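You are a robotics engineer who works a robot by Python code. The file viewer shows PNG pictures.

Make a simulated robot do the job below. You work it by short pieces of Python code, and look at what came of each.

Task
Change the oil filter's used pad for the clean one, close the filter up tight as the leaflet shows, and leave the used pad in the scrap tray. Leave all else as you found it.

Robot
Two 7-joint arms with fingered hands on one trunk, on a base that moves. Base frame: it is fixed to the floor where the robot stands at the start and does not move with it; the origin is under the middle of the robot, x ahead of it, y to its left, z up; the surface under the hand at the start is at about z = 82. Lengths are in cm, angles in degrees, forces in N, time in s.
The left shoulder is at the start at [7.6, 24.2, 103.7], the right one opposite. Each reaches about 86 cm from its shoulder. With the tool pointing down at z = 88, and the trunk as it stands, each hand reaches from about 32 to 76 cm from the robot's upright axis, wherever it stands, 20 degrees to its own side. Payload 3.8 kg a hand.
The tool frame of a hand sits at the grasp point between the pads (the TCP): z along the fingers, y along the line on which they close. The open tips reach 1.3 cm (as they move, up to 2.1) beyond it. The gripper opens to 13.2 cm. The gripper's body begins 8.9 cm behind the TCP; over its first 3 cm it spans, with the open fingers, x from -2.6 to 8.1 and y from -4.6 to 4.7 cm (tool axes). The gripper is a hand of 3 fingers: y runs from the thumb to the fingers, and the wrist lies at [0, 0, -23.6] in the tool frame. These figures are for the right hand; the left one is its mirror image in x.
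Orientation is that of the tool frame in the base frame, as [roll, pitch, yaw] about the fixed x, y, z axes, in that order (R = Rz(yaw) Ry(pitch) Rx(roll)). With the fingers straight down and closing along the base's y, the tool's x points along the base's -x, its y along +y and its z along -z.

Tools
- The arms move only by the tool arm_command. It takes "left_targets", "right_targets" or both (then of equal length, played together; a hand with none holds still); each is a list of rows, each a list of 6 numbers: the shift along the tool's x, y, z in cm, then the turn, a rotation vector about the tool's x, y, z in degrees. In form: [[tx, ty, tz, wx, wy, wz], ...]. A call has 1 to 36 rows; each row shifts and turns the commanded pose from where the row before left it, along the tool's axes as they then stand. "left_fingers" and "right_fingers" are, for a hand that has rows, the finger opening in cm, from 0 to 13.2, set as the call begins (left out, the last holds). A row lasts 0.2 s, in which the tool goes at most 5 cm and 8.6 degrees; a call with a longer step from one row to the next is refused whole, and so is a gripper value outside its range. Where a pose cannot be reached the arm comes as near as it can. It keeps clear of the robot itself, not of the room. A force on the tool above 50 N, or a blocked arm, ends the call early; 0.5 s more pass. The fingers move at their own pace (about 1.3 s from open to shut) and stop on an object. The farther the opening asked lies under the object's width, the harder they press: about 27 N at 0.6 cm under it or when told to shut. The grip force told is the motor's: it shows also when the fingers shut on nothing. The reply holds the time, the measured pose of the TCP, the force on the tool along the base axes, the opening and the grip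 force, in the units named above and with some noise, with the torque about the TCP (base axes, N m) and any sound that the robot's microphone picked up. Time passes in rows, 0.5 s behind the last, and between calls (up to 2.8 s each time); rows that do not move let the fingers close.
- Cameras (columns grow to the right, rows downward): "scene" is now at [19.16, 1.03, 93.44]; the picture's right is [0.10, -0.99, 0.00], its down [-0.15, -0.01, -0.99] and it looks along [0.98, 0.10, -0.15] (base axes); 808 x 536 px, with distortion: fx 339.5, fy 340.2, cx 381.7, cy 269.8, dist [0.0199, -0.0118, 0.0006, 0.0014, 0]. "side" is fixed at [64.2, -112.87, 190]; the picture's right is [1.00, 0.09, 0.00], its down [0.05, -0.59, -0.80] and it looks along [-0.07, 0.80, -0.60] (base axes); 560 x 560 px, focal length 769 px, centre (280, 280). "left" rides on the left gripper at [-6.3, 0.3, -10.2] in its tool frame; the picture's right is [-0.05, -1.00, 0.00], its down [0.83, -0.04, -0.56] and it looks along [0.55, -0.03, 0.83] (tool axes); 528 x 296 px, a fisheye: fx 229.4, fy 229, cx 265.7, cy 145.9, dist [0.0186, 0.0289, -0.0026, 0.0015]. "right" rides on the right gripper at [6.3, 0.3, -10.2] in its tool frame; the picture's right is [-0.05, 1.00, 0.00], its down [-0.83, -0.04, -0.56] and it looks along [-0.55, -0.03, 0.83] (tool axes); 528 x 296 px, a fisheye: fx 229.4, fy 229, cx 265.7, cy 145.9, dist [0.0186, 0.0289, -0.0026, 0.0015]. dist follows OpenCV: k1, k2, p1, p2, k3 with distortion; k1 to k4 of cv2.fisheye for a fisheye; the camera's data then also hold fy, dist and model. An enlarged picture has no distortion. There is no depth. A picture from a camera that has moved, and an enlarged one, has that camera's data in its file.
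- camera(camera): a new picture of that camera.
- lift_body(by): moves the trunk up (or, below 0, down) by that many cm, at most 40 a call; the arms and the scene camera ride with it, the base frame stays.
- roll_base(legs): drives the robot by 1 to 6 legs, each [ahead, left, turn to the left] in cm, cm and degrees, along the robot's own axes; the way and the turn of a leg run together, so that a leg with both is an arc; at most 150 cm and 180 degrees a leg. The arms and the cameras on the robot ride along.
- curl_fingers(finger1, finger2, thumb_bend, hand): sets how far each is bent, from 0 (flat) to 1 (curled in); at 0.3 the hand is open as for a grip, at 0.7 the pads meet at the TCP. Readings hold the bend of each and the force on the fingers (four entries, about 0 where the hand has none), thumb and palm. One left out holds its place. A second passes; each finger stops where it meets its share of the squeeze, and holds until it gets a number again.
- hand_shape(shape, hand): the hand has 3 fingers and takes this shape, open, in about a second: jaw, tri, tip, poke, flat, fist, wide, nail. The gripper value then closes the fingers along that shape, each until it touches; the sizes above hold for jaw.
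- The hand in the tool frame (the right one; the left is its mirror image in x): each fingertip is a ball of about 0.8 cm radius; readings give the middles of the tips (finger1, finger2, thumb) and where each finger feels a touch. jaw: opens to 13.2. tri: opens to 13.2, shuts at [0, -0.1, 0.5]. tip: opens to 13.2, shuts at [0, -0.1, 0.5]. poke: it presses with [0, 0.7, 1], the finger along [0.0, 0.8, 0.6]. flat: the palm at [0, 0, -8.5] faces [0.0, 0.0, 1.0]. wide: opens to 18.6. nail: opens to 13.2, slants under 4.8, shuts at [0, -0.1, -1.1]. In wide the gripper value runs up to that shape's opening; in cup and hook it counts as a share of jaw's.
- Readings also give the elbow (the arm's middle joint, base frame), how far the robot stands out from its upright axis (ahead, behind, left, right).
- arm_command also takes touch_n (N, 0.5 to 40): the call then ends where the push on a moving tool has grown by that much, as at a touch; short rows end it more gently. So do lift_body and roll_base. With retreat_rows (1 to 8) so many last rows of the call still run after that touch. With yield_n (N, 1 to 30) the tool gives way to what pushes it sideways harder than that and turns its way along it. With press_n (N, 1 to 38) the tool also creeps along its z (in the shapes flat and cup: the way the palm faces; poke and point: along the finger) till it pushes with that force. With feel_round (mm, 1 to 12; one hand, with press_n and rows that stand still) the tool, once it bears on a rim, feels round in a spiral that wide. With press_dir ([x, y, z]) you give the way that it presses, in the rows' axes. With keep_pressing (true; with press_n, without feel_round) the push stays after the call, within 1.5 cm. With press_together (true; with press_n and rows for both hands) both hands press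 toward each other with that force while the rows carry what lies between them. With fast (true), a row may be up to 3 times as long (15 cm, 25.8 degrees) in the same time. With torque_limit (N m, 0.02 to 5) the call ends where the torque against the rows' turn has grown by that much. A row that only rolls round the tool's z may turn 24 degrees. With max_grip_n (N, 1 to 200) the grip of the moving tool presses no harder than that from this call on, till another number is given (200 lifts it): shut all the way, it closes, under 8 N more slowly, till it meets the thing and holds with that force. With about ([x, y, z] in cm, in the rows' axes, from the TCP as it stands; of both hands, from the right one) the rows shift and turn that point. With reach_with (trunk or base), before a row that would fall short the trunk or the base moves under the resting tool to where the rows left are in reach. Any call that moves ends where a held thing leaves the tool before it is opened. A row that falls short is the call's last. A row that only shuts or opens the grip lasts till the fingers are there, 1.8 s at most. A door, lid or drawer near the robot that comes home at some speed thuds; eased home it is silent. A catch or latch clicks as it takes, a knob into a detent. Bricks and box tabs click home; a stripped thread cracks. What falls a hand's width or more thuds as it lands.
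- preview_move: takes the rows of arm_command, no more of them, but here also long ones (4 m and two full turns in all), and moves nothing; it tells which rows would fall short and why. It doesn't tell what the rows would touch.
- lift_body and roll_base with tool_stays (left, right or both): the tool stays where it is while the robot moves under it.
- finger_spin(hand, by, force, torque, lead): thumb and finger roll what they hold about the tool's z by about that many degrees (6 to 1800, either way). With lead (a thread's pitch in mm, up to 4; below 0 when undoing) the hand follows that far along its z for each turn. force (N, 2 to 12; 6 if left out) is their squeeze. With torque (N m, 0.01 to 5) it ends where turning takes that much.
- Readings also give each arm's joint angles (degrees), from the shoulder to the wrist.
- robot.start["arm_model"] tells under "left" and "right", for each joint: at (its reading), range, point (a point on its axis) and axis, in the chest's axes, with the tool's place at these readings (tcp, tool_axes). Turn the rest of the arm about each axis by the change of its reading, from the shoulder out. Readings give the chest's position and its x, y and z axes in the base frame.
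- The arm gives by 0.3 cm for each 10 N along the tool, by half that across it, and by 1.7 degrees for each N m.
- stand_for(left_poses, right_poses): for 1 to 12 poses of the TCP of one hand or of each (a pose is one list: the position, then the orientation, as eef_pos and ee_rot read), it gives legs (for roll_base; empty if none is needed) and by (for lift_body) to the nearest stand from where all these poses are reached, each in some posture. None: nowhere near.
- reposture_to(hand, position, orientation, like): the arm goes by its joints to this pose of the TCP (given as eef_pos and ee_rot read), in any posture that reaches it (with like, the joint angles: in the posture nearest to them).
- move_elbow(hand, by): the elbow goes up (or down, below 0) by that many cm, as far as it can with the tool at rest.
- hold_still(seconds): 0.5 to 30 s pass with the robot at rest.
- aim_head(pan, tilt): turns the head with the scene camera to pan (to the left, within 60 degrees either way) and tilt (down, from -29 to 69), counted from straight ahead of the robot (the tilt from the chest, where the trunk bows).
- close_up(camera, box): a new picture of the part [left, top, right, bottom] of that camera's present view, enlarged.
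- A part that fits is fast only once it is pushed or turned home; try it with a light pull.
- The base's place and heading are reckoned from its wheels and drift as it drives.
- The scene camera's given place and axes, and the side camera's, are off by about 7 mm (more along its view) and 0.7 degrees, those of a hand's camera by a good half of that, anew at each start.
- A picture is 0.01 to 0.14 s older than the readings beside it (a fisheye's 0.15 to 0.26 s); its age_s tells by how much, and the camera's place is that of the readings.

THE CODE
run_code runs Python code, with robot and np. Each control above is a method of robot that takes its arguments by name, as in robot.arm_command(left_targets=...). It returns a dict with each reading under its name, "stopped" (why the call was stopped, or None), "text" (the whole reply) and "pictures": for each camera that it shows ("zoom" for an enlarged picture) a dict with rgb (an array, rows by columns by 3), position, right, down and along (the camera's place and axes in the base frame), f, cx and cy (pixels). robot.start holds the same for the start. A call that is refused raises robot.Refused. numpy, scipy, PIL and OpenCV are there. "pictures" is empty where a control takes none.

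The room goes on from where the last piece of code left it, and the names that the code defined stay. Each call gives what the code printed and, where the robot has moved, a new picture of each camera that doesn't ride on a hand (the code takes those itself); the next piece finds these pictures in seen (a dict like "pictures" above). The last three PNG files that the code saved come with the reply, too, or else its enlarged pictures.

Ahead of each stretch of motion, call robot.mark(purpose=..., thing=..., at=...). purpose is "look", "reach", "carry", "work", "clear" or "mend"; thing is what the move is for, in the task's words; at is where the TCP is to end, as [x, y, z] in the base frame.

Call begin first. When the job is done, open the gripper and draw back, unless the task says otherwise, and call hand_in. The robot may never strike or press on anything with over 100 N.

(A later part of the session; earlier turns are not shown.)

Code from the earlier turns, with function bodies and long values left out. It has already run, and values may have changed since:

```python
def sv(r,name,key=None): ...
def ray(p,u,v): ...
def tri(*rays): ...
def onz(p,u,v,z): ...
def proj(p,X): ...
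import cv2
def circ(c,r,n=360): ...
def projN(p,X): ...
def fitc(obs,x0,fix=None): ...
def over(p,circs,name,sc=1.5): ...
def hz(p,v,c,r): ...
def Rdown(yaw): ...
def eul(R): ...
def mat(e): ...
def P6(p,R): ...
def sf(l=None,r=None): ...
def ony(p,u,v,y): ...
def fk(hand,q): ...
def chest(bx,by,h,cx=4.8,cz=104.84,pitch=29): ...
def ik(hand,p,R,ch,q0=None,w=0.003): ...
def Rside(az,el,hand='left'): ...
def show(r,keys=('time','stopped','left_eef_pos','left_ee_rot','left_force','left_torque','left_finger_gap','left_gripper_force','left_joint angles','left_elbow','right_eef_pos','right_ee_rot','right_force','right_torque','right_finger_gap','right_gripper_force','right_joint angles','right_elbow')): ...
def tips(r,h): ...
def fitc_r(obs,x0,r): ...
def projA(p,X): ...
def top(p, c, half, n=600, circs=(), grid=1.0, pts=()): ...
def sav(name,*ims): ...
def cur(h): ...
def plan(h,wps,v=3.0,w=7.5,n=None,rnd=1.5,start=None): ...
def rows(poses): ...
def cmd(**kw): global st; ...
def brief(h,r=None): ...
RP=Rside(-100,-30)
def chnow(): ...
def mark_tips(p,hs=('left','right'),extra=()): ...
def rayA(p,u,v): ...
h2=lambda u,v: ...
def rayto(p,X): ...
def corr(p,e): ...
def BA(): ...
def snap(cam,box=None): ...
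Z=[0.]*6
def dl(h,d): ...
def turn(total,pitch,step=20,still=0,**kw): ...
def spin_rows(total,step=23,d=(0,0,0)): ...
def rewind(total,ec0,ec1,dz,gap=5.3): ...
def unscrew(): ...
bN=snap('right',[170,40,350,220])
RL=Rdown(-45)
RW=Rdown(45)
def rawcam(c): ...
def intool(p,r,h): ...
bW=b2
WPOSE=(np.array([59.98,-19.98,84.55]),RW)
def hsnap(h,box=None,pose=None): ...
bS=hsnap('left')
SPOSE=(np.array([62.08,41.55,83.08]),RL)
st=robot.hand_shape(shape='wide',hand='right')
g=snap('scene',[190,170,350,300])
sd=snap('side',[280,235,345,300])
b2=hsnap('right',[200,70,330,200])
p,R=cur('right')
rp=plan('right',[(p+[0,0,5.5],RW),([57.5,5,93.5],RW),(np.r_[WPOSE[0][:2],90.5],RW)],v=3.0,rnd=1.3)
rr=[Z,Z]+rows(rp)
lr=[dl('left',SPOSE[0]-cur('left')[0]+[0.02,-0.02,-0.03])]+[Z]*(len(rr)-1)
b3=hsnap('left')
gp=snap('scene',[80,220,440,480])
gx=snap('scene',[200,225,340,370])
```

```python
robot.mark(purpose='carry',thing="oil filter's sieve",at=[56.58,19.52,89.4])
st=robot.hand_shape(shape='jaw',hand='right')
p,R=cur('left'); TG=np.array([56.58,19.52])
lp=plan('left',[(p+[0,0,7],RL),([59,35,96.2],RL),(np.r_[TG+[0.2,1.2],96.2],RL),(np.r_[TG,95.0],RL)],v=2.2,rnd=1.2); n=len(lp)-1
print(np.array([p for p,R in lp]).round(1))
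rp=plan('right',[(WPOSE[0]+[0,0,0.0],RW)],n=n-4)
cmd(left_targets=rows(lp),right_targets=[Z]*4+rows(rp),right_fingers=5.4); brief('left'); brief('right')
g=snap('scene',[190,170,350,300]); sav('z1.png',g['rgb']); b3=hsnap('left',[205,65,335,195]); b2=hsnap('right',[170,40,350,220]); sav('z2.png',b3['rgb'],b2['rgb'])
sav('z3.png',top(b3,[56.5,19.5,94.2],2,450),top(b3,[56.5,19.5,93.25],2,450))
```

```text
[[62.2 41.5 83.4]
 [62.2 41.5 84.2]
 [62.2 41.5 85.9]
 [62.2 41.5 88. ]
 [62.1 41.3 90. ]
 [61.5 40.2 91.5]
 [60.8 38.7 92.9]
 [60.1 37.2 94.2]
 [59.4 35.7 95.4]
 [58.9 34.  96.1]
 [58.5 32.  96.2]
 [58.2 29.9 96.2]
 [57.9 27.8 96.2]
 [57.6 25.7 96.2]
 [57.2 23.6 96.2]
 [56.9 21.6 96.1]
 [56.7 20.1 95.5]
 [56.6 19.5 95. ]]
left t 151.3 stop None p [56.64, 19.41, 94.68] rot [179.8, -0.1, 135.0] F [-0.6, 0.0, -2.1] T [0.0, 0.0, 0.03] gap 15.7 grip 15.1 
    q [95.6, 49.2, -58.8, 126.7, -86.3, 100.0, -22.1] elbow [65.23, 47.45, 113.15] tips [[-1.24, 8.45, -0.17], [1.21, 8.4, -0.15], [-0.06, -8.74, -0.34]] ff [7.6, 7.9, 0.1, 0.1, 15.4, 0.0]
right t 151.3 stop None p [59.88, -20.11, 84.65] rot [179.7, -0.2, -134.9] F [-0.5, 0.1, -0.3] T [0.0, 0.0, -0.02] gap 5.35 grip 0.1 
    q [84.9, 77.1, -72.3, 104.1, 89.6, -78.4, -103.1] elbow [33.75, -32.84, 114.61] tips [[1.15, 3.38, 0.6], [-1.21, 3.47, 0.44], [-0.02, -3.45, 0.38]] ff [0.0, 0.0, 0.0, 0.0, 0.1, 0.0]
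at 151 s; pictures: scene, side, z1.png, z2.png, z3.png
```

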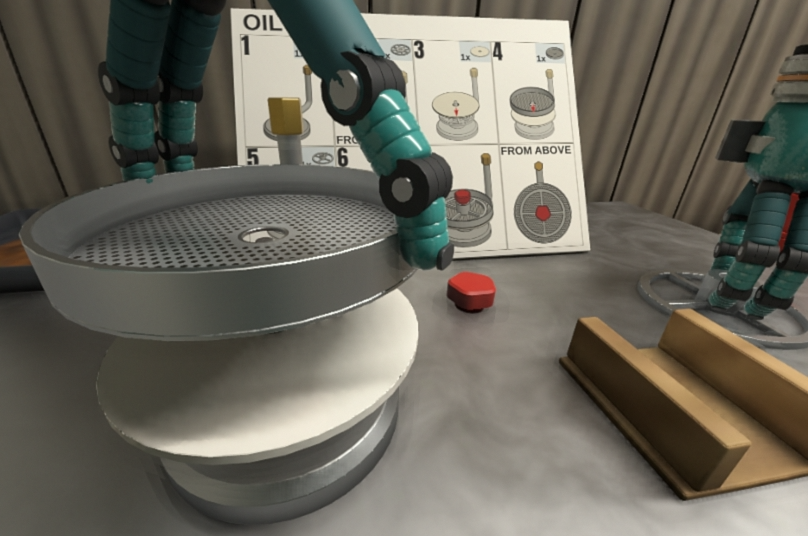

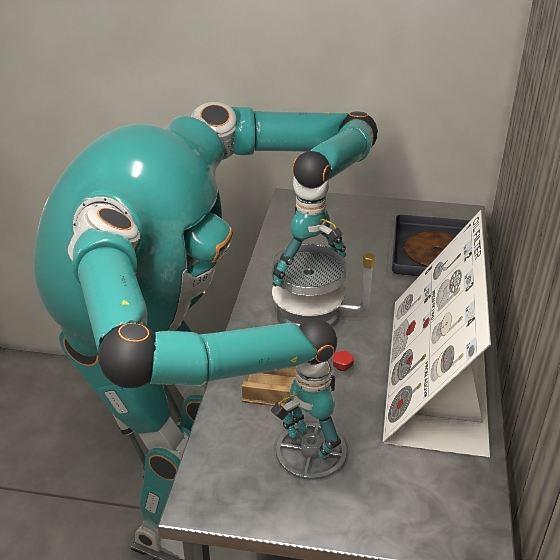

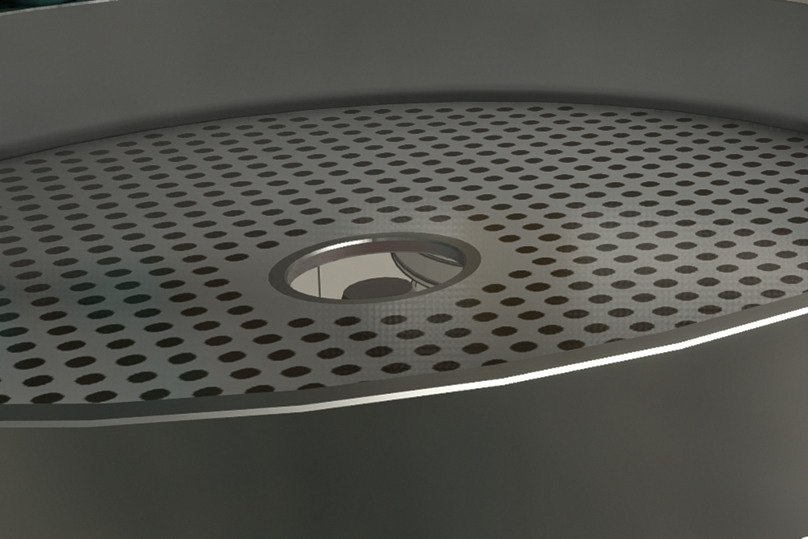

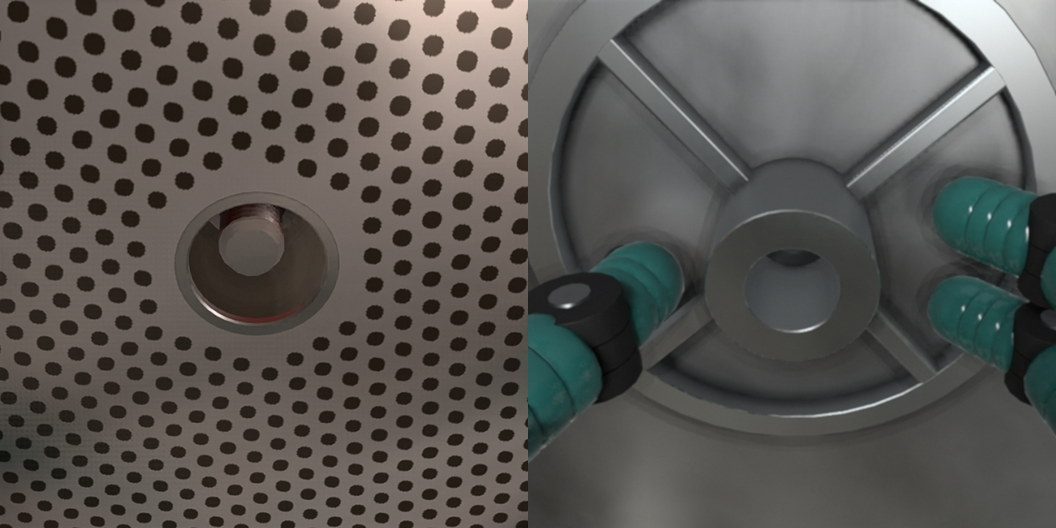

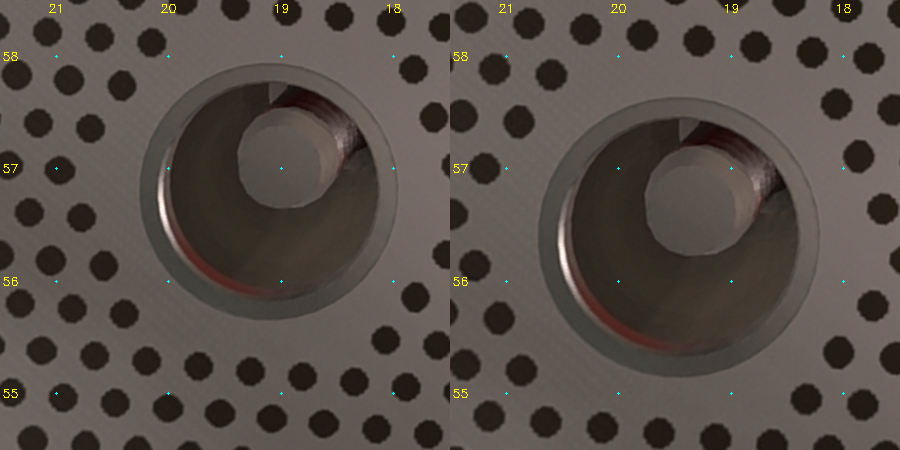

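```python
cmd(left_targets=[dl('left',[0.0,0.07,-0.25])]+[[0,0,0.5,0,0,0]]*9+[[0,0,0.25,0,0,0]]*5,touch_n=3.5); brief('left'); print(st.get('left_touch'))
sav('z1.png',mark_tips(snap('scene',[0,160,500,480])))
```

```text
left t 154.4 stop stopped in row 13 (left hand): the force on the tool changed by as much as was asked; the commanded pose now lies on the row's line, as far along as the tool got p [56.68, 19.56, 89.62] rot [179.9, -0.1, 135.1] F [1.3, 0.3, -2.2] T [-0.01, 0.04, 0.0] gap 15.72 grip 14.6 
    q [90.3, 48.3, -63.0, 127.3, -94.1, 96.9, -23.1] elbow [64.68, 48.17, 110.0] tips [[-1.24, 8.45, -0.17], [1.2, 8.42, -0.08], [-0.06, -8.74, -0.34]] ff [7.4, 7.9, 0.1, 0.0, 15.0, 0.1]
[[-0.97, 7.89, -0.99], [1.09, 7.69, -0.85], [0.07, -7.98, -0.97]]
at 154 s; pictures: scene, side, z1.png
```

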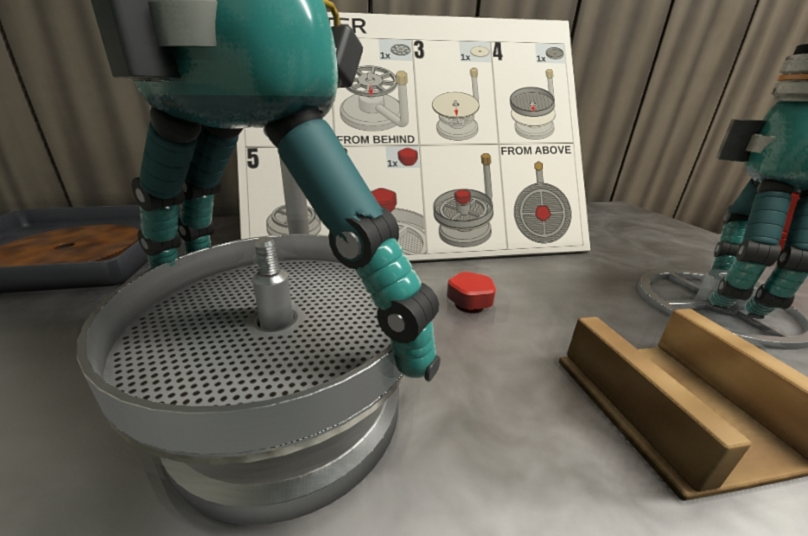

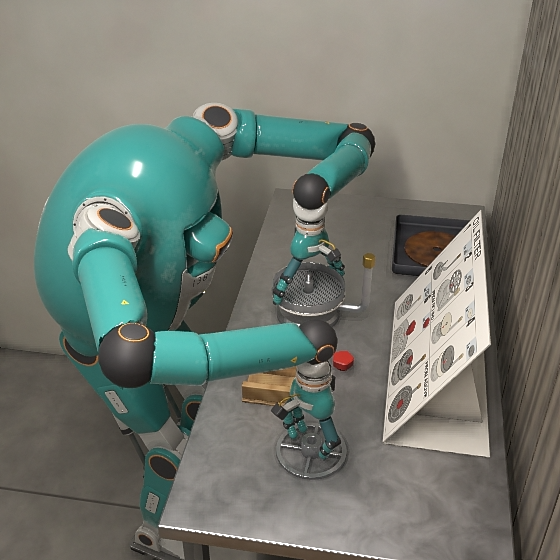

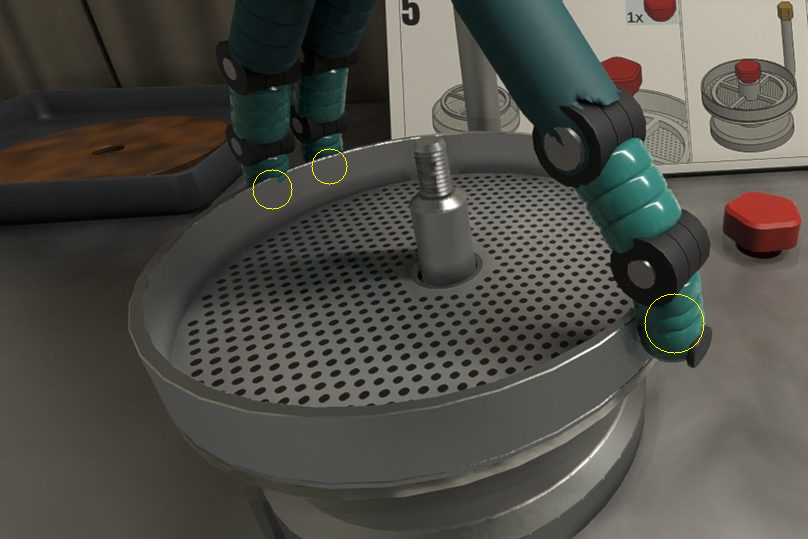

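```python
robot.mark(purpose='clear',thing="oil filter's sieve",at=[66,38,102])
p,R=cur('left')
lp=plan('left',[(p+[0,0,7],RL),([60,30,99.5],RL),([66,38,102],RL)],v=3.0,rnd=1.3)
lr=[[0,0,0.07,0,0,0],Z]+rows(lp); rr=[[0.0,-0.24,0.05,0,0,0]]+[Z]*(len(lr)-1)
cmd(left_targets=lr,right_targets=rr,left_fingers=17.4,right_fingers=0,max_grip_n=12); brief('left'); brief('right'); print(st.get('right_touch'))
st=robot.hand_shape(shape='jaw',hand='left')
b2=hsnap('right',[170,40,350,220]); sav('z1.png',bW['rgb'],b2['rgb']); gx=snap('scene',[200,225,340,370]); sav('z2.png',gx['rgb']); sav('z3.png',snap('scene',[60,220,440,480])['rgb'])
```

```text
left t 157.5 stop None p [65.8, 37.93, 102.08] rot [179.9, 0.0, 134.8] F [-0.5, -0.3, -0.5] T [0.02, 0.01, -0.01] gap 17.27 grip 0.0 
    q [89.2, 87.2, -47.1, 122.7, -72.8, 100.4, -59.9] elbow [55.62, 65.48, 119.42] tips [[-1.2, 9.47, -0.74], [1.19, 9.45, -0.77], [-0.06, -9.51, -1.0]] ff [0.1, 0.0, 0.0, 0.1, 0.1, 0.0]
right t 157.5 stop None p [60.09, -20.18, 84.6] rot [179.7, -0.2, -134.9] F [-0.6, -0.2, -0.8] T [-0.04, -0.02, 0.01] gap 2.77 grip 8.9 
    q [85.0, 77.0, -72.2, 103.7, 89.6, -78.5, -103.4] elbow [34.13, -32.95, 114.32] tips [[1.22, 2.08, 0.47], [-1.32, 2.02, 0.46], [-0.02, -2.39, 0.44]] ff [4.2, 3.1, 0.0, 0.0, 6.8, 0.0]
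[[0.99, 1.54, 0.55], [-0.78, 1.4, 0.5], [0.22, -1.67, 0.36]]
at 158 s; pictures: scene, side, z1.png, z2.png, z3.png
```

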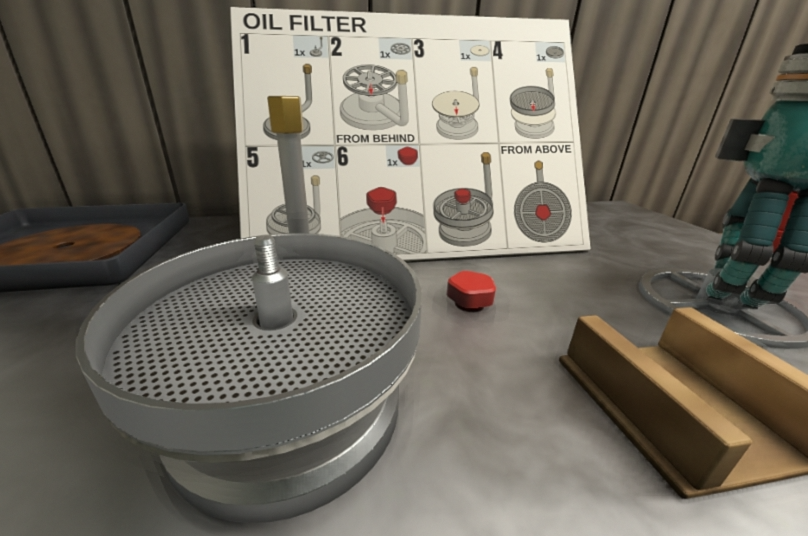

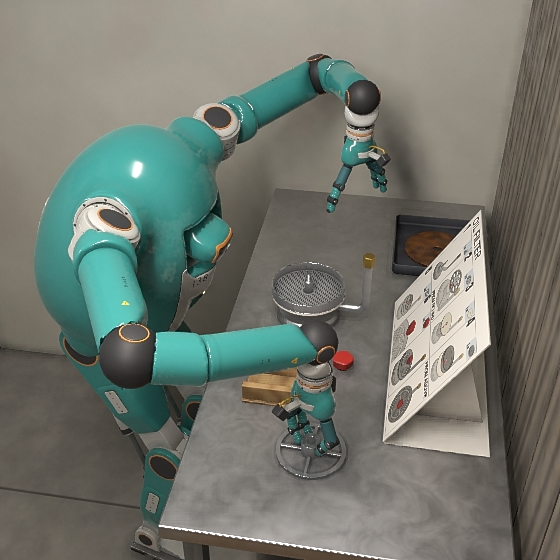

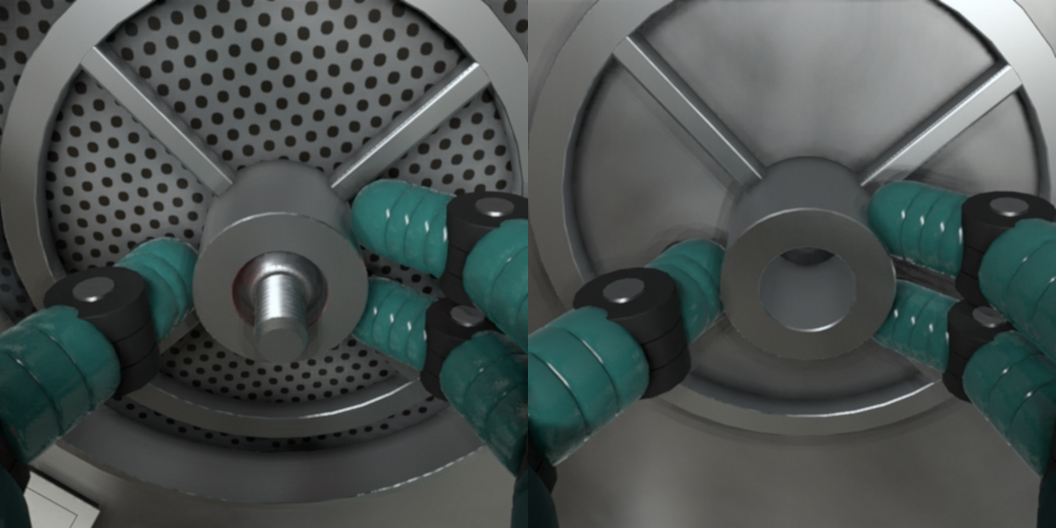

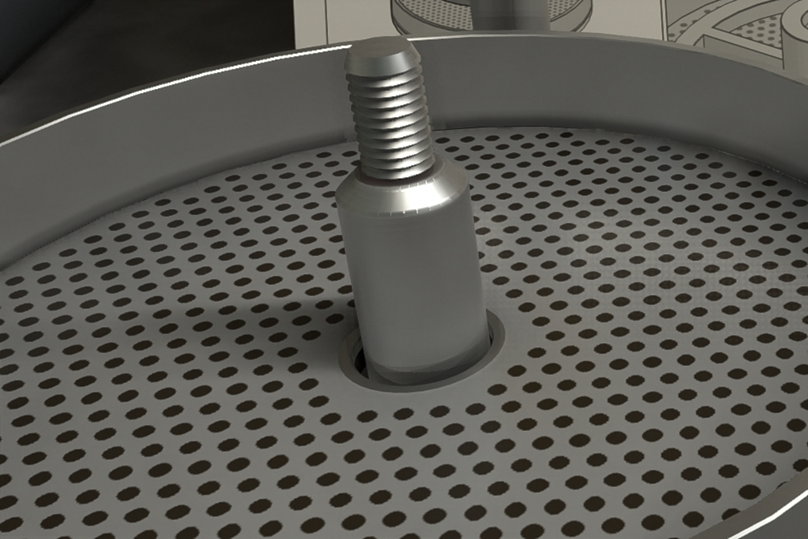

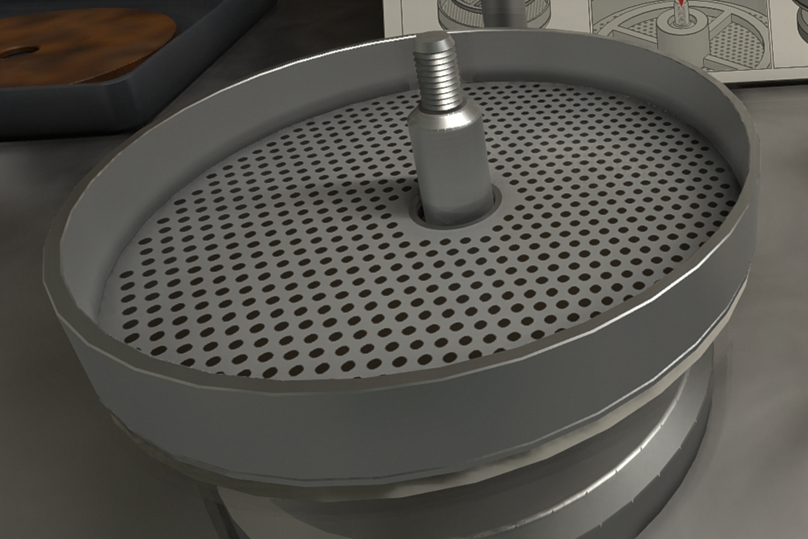

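```python
robot.mark(purpose='carry',thing="oil filter's hold-down wheel",at=[56.56,19.48,91.1])
p,R=cur('right'); TG=np.array([56.56,19.48])
rp=plan('right',[(p+[0,0,7],RW),([58,0,97.6],RW),(np.r_[TG-[0,1.2],97.8],RW),(np.r_[TG,96.7],RW)],v=2.6,rnd=1.3); n=len(rp)-1
PIPE=np.array([69.13,18.36,94.8])
lp=plan('left',[(PIPE-RP[:,2]*11,RP),(PIPE-RP[:,2]*5,RP)],n=n)
t=robot.preview_move(left_targets=rows(lp),right_targets=rows(rp))['text']; print(n,t)
if t.startswith('every'):
    cmd(left_targets=rows(lp),right_targets=rows(rp),left_fingers=5.0); brief('left'); brief('right')
    g=snap('scene',[170,120,370,300]); sav('z1.png',g['rgb']); b2=hsnap('right',[170,40,350,220]); b3=hsnap('left'); sav('z2.png',b2['rgb'],snap('side',[280,235,345,300])['rgb'][:528]); sav('z3.png',cv2.resize(mark_tips(b3,extra=[PIPE,[69.13,18.36,99.55]]),None,fx=2,fy=2))
```

```text
21 every row is in reach
left fingertips at the last pose, as now bent (base frame): [[77.1, 20.2, 98.1], [77.3, 21.4, 96.0], [62.4, 23.5, 97.1]]
right fingertips at the last pose, as now bent (base frame): [[54.2, 20.1, 96.3], [56.0, 21.7, 96.3], [58.2, 17.8, 96.4]]
left t 163.1 stop None p [69.92, 22.49, 97.34] rot [-179.8, 59.9, 80.0] F [-0.4, -0.4, 0.2] T [-0.01, 0.01, 0.0] gap 5.01 grip 0.0 
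    q [59.3, 78.1, -39.3, 108.9, -47.8, 50.8, -150.6] elbow [55.18, 66.16, 109.04] tips [[-1.24, 3.29, 0.53], [1.18, 3.32, 0.51], [-0.01, -3.38, 0.3]] ff [0.0, 0.0, 0.1, 0.0, 0.1, 0.1]
right t 163.1 stop None p [56.36, 19.47, 96.83] rot [179.7, -0.2, -135.1] F [0.0, -0.4, -3.0] T [-0.01, -0.05, 0.0] gap 2.67 grip 12.0 
    q [114.6, 28.0, -70.7, 105.8, 98.4, -92.0, -47.1] elbow [52.4, -10.21, 118.94] tips [[1.22, 2.08, 0.47], [-1.28, 1.85, 0.48], [0.11, -2.24, 0.34]] ff [5.2, 4.7, 0.0, 0.0, 9.1, 0.0]
at 163 s; pictures: scene, side, z1.png, z2.png, z3.png
```

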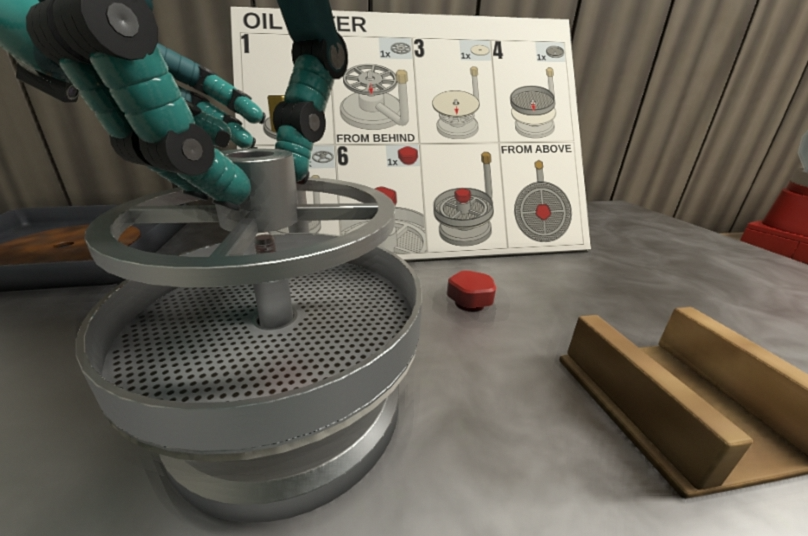

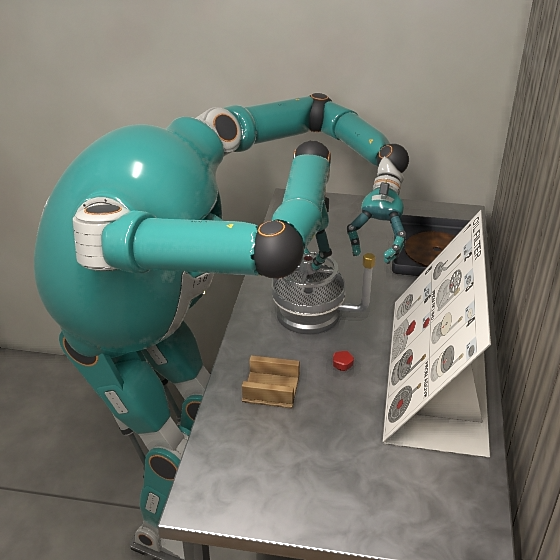

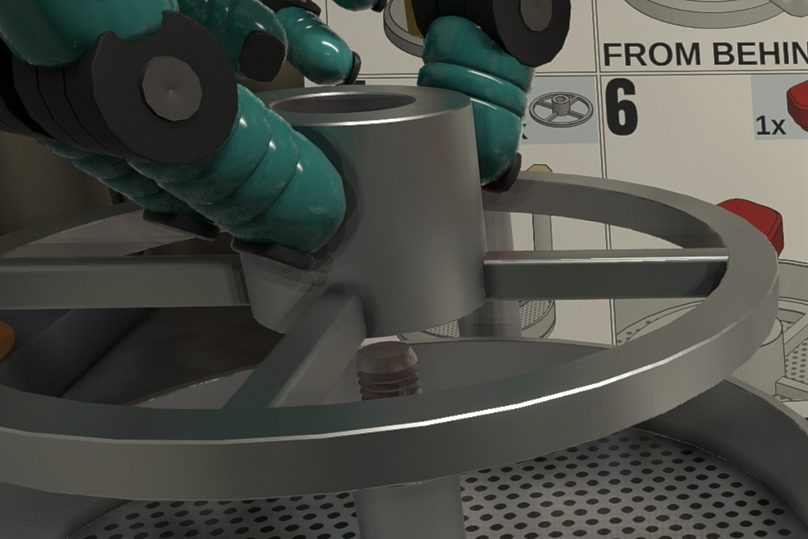

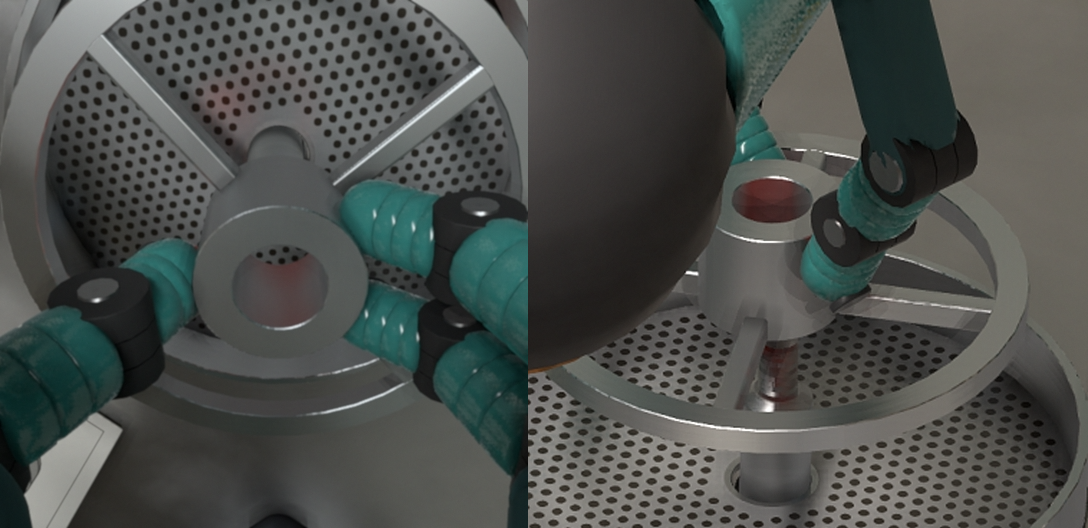

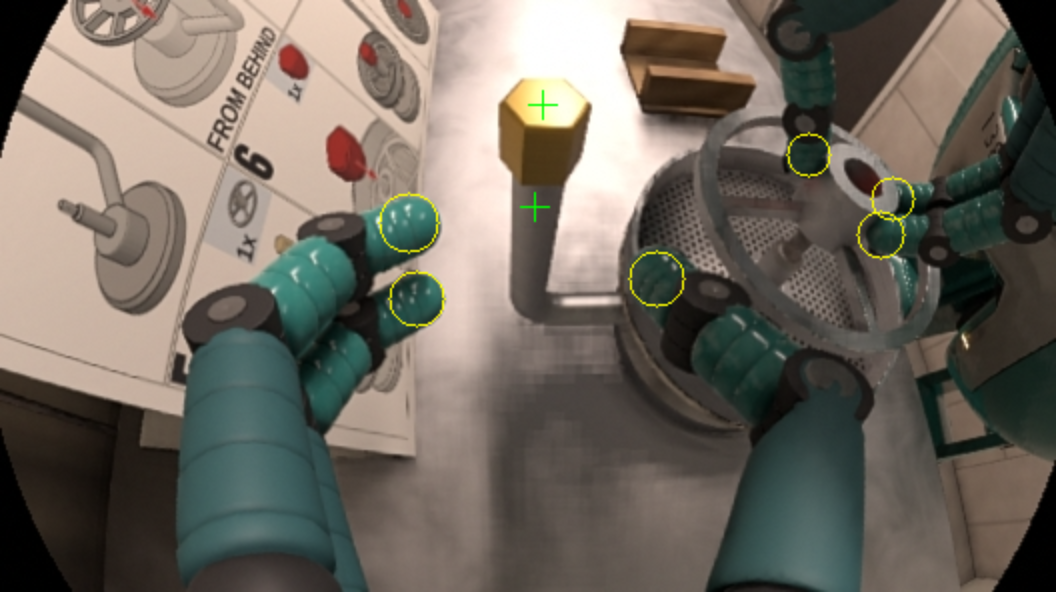

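```python
cmd(right_targets=[dl('right',[0.21,-0.16,-0.25])]+[[0,0,0.5,0,0,0]]*9+[[0,0,0.25,0,0,0]]*6,touch_n=3.5); brief('right'); print(st.get('right_touch'))
sav('z1.png',mark_tips(snap('scene',[160,190,380,350]))); b2=hsnap('right',[170,40,350,220]); sav('z2.png',bW['rgb'],b2['rgb'])
```

```text
right t 166.7 stop stopped in row 15 (right hand): the force on the tool changed by as much as was asked; the commanded pose now lies on the row's line, as far along as the tool got p [56.78, 19.39, 91.25] rot [179.8, -0.1, -135.0] F [1.0, 3.5, -2.6] T [0.03, 0.01, -0.02] gap 2.72 grip 11.6 
    q [109.2, 26.7, -75.7, 106.2, 91.9, -87.5, -47.2] elbow [52.79, -10.58, 115.77] tips [[1.22, 2.08, 0.47], [-1.28, 1.85, 0.48], [0.11, -2.24, 0.34]] ff [6.1, 5.8, 0.1, 0.1, 9.7, 0.0]
[[0.98, 1.44, 0.51], [-0.87, 1.4, 0.54], [0.13, -1.66, 0.41]]
at 167 s; pictures: scene, side, z1.png, z2.png
```

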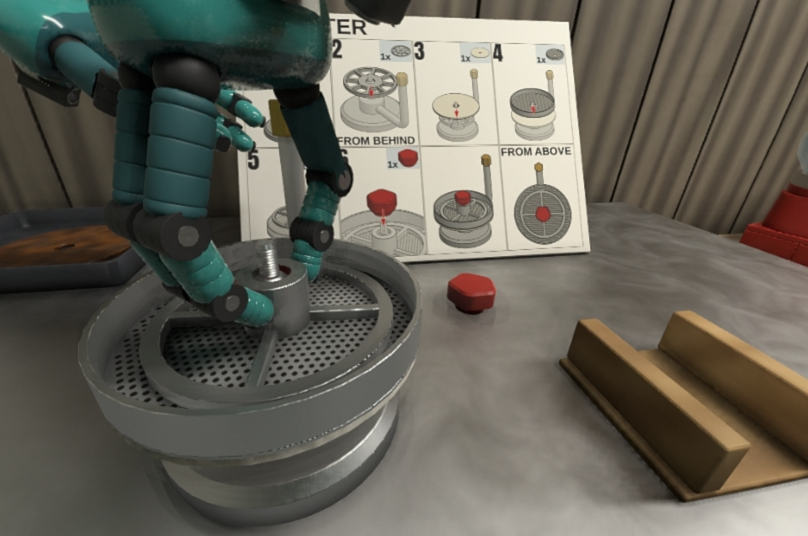

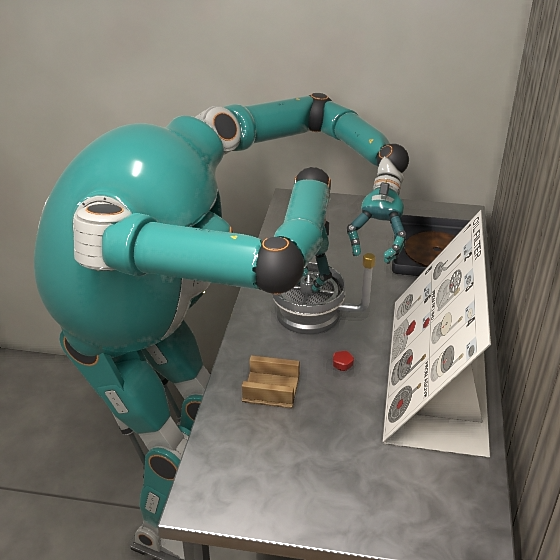

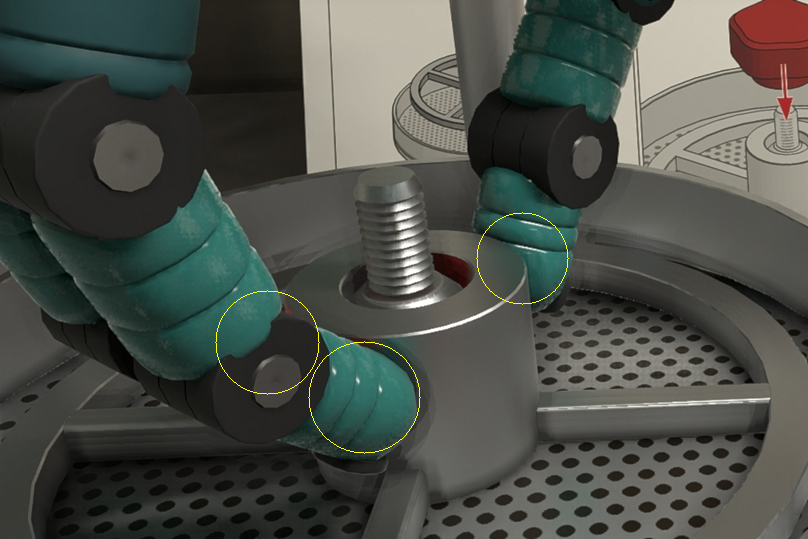

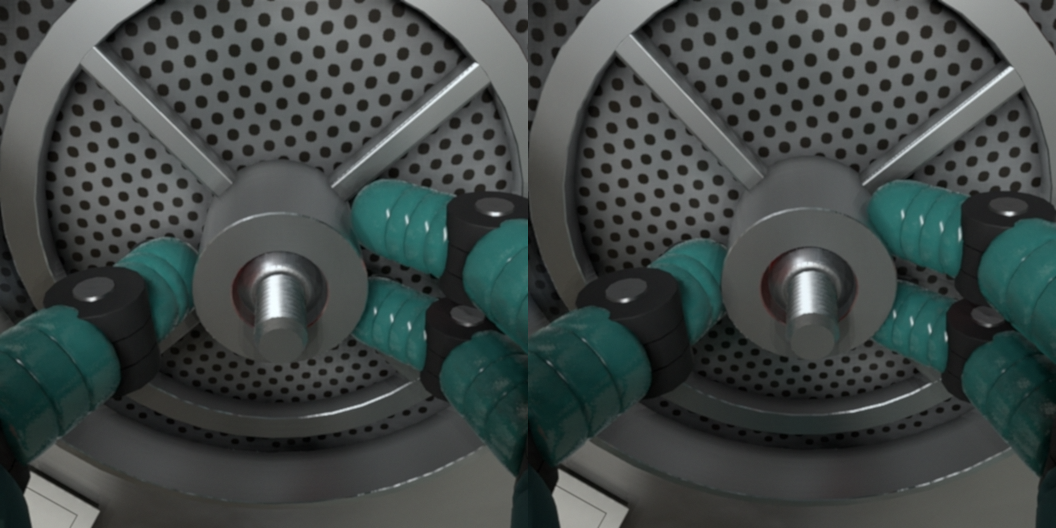

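```python
robot.mark(purpose='reach',thing="oil filter's red nut",at=[65,3,84.2])
p,R=cur('right'); RN=Rdown(52); NP=np.array([65.0,3.0])
rp=plan('right',[(p+[-0.05,0.1,6],RW),(np.r_[62.5,8,96.5],Rdown(49)),(np.r_[NP,91],RN),(np.r_[NP,84.2],RN)],v=2.5,rnd=1.2); n=len(rp)-1
lp=plan('left',[(PIPE-RP[:,2]*0.4,RP)],n=8)
rr=[dl('right',[-0.02,0.06,-0.04]),Z]+rows(rp); lr=[Z]*8+rows(lp); lr+=[Z]*(len(rr)-len(lr))
cmd(left_targets=lr,right_targets=rr,right_fingers=5.4,left_fingers=3.6); brief('left'); brief('right')
b2=hsnap('right',[170,40,350,220]); b3=hsnap('left',[170,40,370,240]); sav('z1.png',bN['rgb'],b2['rgb']); sav('z2.png',mark_tips(b3,extra=[PIPE,[69.13,18.36,99.55]]))
g3=snap('scene',[205,220,340,320]); sav('z3.png',g3['rgb'])
```

```text
left t 171.4 stop None p [69.22, 18.7, 95.09] rot [-179.8, 59.9, 80.0] F [-0.3, -0.3, 0.4] T [-0.01, 0.0, -0.01] gap 3.52 grip 0.0 
    q [61.5, 72.1, -44.2, 109.0, -54.8, 46.5, -146.4] elbow [56.77, 63.9, 107.03] tips [[-1.17, 2.71, 0.57], [1.2, 2.44, 0.47], [-0.04, -2.7, 0.38]] ff [0.0, 0.1, 0.1, 0.0, 0.0, 0.0]
right t 171.4 stop None p [64.96, 2.97, 83.96] rot [-179.8, 0.2, -128.1] F [1.2, 0.1, -0.1] T [0.01, 0.0, -0.02] gap 5.39 grip 0.1 
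    q [96.1, 44.8, -77.3, 99.2, 84.5, -82.5, -81.6] elbow [47.65, -21.33, 111.91] tips [[1.2, 3.46, 0.53], [-1.19, 3.52, 0.52], [-0.04, -3.56, 0.38]] ff [0.0, 0.0, 0.1, 0.0, 0.0, 0.0]
at 171 s; pictures: scene, side, z1.png, z2.png, z3.png
```

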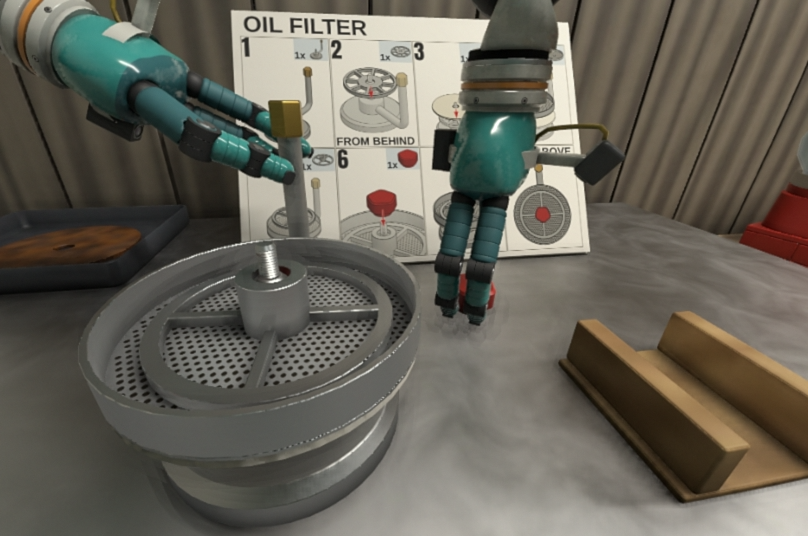

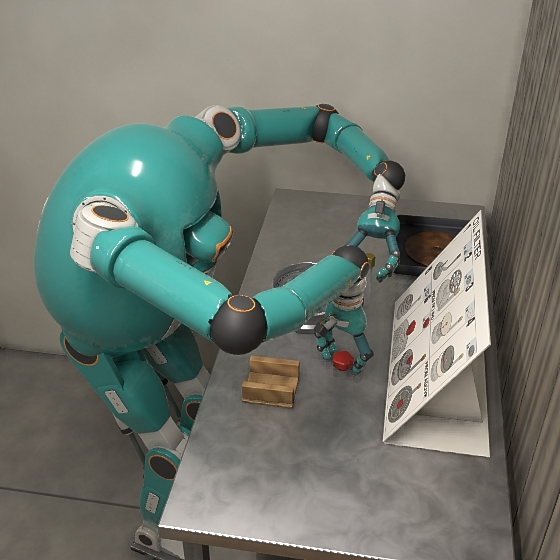

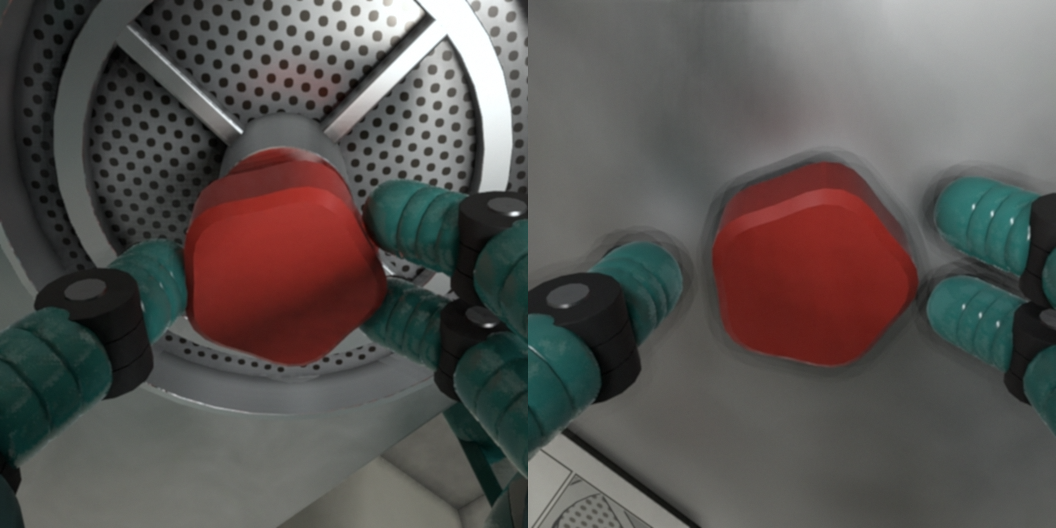

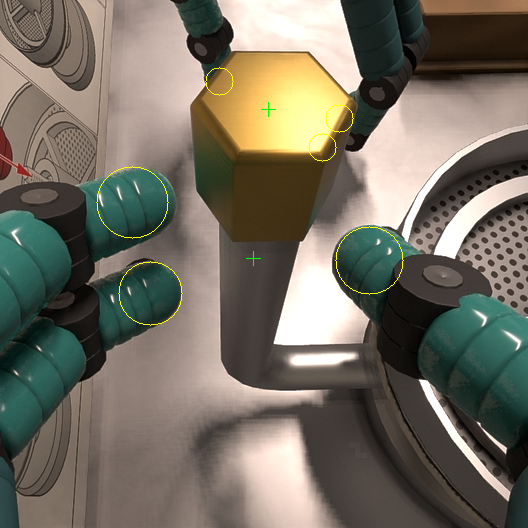

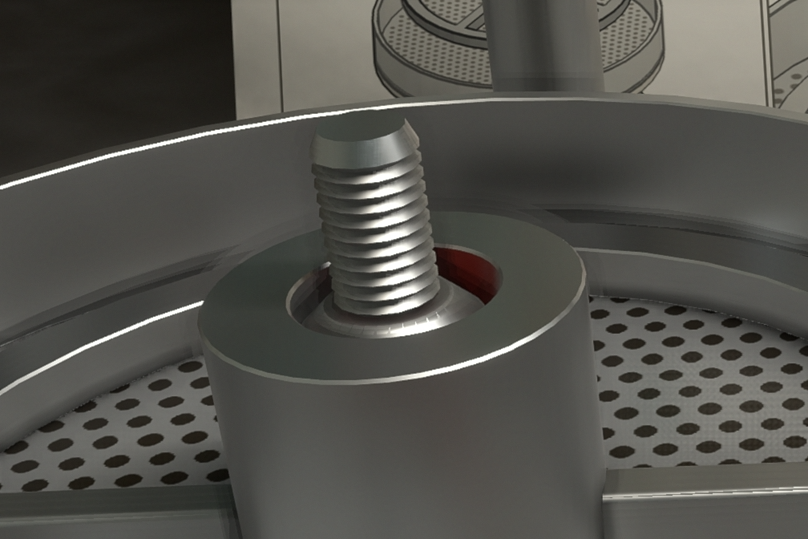

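```python
cmd(left_targets=[dl('left',[-0.06,0,-0.05]),Z,Z],left_fingers=0,max_grip_n=25); brief('left'); print(st.get('left_mean force'))
cmd(right_targets=[Z]*3,right_fingers=0,max_grip_n=10); brief('right'); print(st.get('right_touch'),st.get('right_mean force'))
g3=snap('scene',[205,220,340,320]); sd0=snap('side',[280,250,345,315])
if st['right_gripper_force']>8 and 3.2<st['right_finger_gap']<3.9:
    robot.mark(purpose='carry',thing="oil filter's red nut",at=[56.65,19.5,95])
    p,R=cur('right'); TG=np.array([56.68,19.48]); RS=Rdown(145)
    rp=plan('right',[(p+[0,0,7],R),(np.r_[62,8,97.5],Rdown(85)),(np.r_[TG-[-0.3,1],97.8],Rdown(140)),(np.r_[TG,96.1],RS)],v=2.4,w=7.5,rnd=1.0)
    t=robot.preview_move(right_targets=rows(rp))['text']; print(len(rp),t)
    if t.startswith('every'): cmd(right_targets=rows(rp)); brief('right')
g=snap('scene',[190,150,350,290]); sav('z1.png',g['rgb']); b2=hsnap('right',[170,40,350,220]); sd=snap('side',[280,235,345,300]); sav('z2.png',b2['rgb'],sd['rgb'][:528]); b3=hsnap('left',[350,50,490,190]); sav('z3.png',b3['rgb'])
```

```text
left t 173.2 stop None p [69.02, 18.66, 94.95] rot [-179.8, 59.9, 80.0] F [-1.0, 0.7, 0.1] T [0.03, -0.01, 0.0] gap 1.36 grip 17.9 
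    q [61.4, 72.2, -44.2, 109.3, -54.8, 46.4, -146.2] elbow [56.6, 64.12, 107.4] tips [[-1.22, 1.54, 0.47], [1.13, 1.2, 0.38], [-0.05, -1.4, 0.43]] ff [7.7, 6.5, 0.1, 0.0, 15.1, 0.0]
[-0.7, -0.05, 0.17]
right t 174.9 stop None p [64.98, 2.89, 84.13] rot [-179.8, 0.3, -128.1] F [0.4, -0.5, 0.3] T [0.0, -0.01, 0.0] gap 3.56 grip 10.3 
    q [96.1, 44.9, -77.3, 99.3, 84.6, -82.6, -81.5] elbow [47.65, -21.33, 111.91] tips [[1.23, 2.58, 0.57], [-1.22, 2.57, 0.41], [0.05, -2.55, 0.37]] ff [4.7, 3.6, 0.0, 0.0, 8.3, 0.1]
[[0.98, 1.97, 0.46], [-0.79, 1.96, 0.48], [0.14, -2.09, 0.41]] [-0.09, 0.14, 0.16]
19 every row is in reach
right fingertips at the last pose, as now bent (base frame): [[56.2, 16.8, 95.6], [54.2, 18.2, 95.6], [58.2, 21.7, 95.7]]
right t 178.9 stop None p [56.73, 19.65, 96.15] rot [179.8, -0.1, -35.0] F [0.4, -0.3, 0.4] T [0.0, 0.02, -0.02] gap 3.56 grip 9.9 
    q [110.5, 26.0, -68.3, 105.0, 95.0, -95.0, -147.0] elbow [52.34, -9.72, 117.19] tips [[1.23, 2.58, 0.57], [-1.22, 2.57, 0.41], [0.05, -2.55, 0.37]] ff [4.6, 3.8, 0.1, 0.1, 8.3, 0.0]
at 179 s; pictures: scene, side, z1.png, z2.png, z3.png
```

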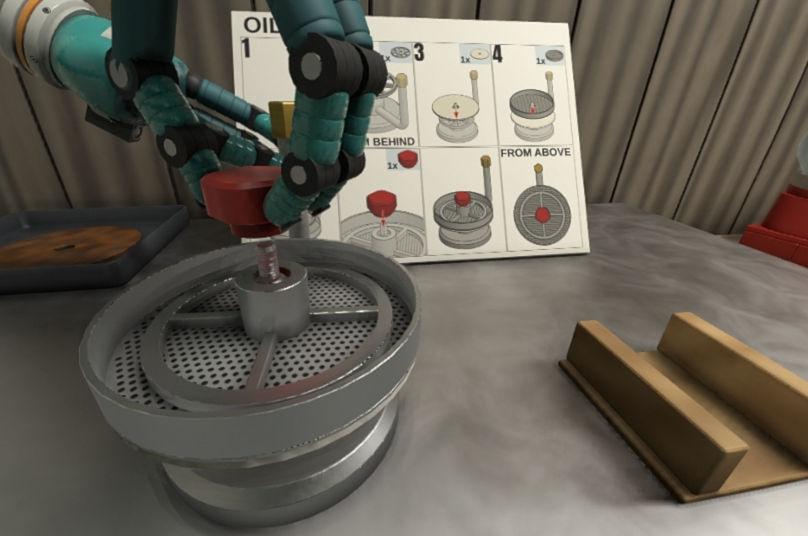

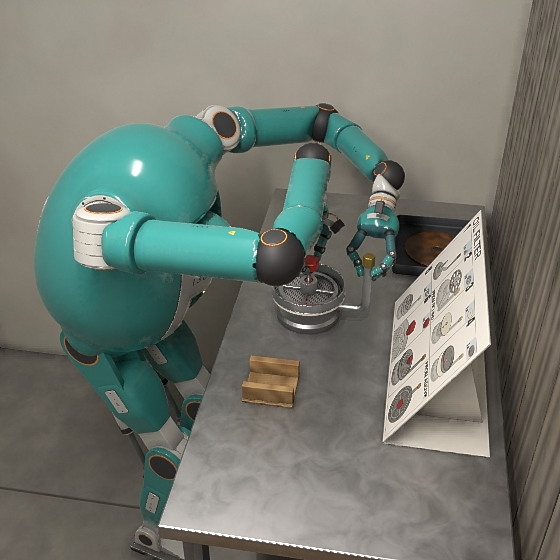

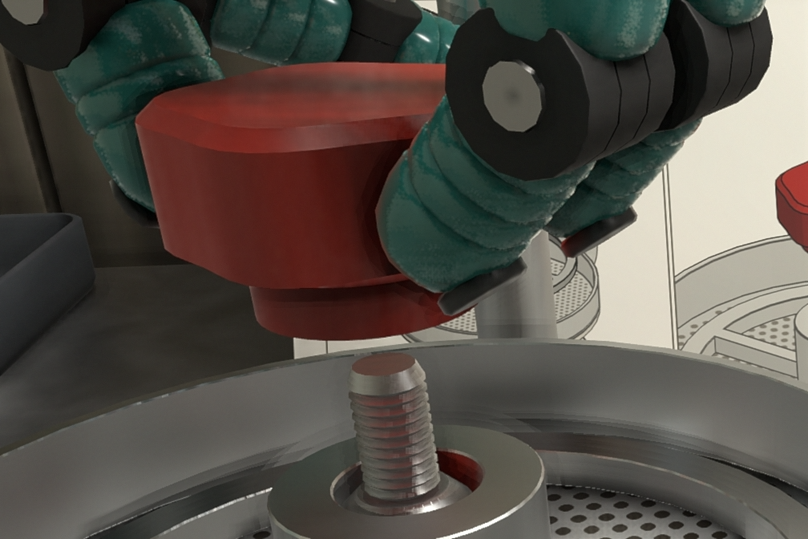

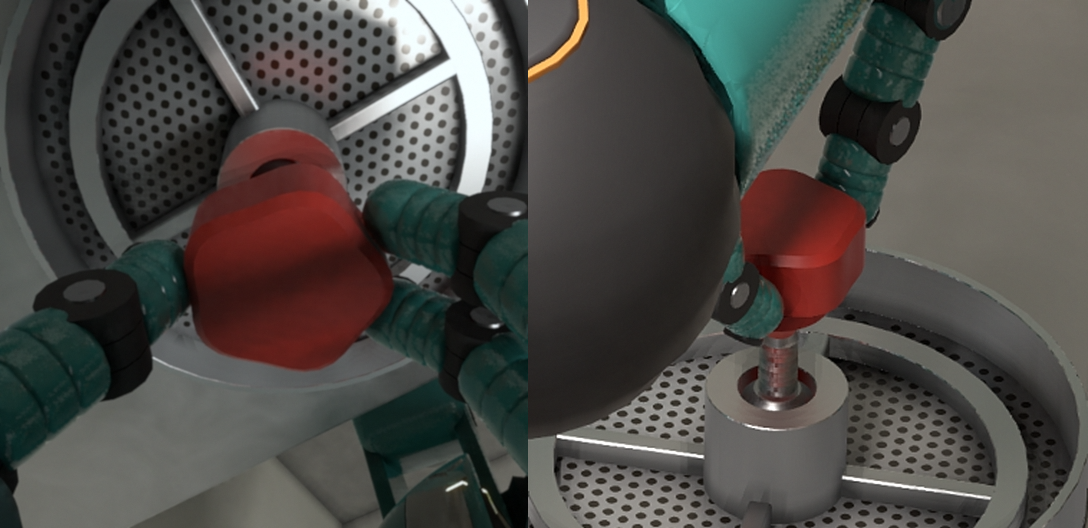

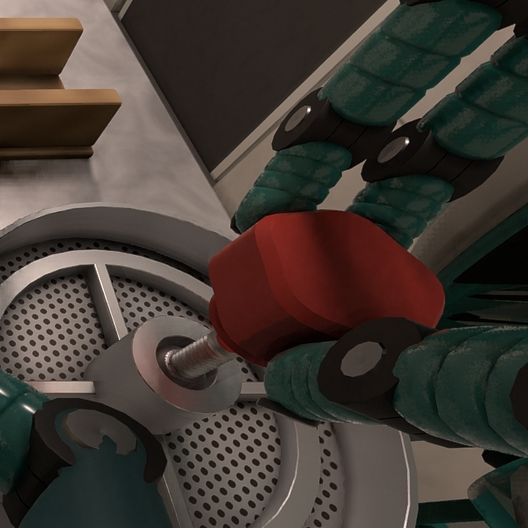

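```python
S=onz(g,384,366,93.25); print('stud scene',S)
sav('z1.png',top(g,[S[0],S[1],93.95],2.5,500,circs=[(S,1.42)],pts=[S]),top(g,[S[0],S[1],96.55],2.5,500,pts=[S]))
S2=onz(b2,281,160,91.55)
hb=ony(sd,250,392,20.3); print(hb)
sav('z2.png',top(sd,[58.6,20.3,91.9],3,450),top(sd,[58.6,20.3,91.9+5.0],3,450),top(b2,[56.6,19.5,91.55],3,450),)
sav('z3.png',top(b2,[56.6,19.5,96.55],3,450),top(b3,[56.6,19.5,96.55],3,450),top(b3,[56.6,19.5,91.55],3,450))
```

```text
stud scene [56.54 19.52 93.25]
[58.63 20.3  91.25]
at 179 s; pictures: z1.png, z2.png, z3.png
```

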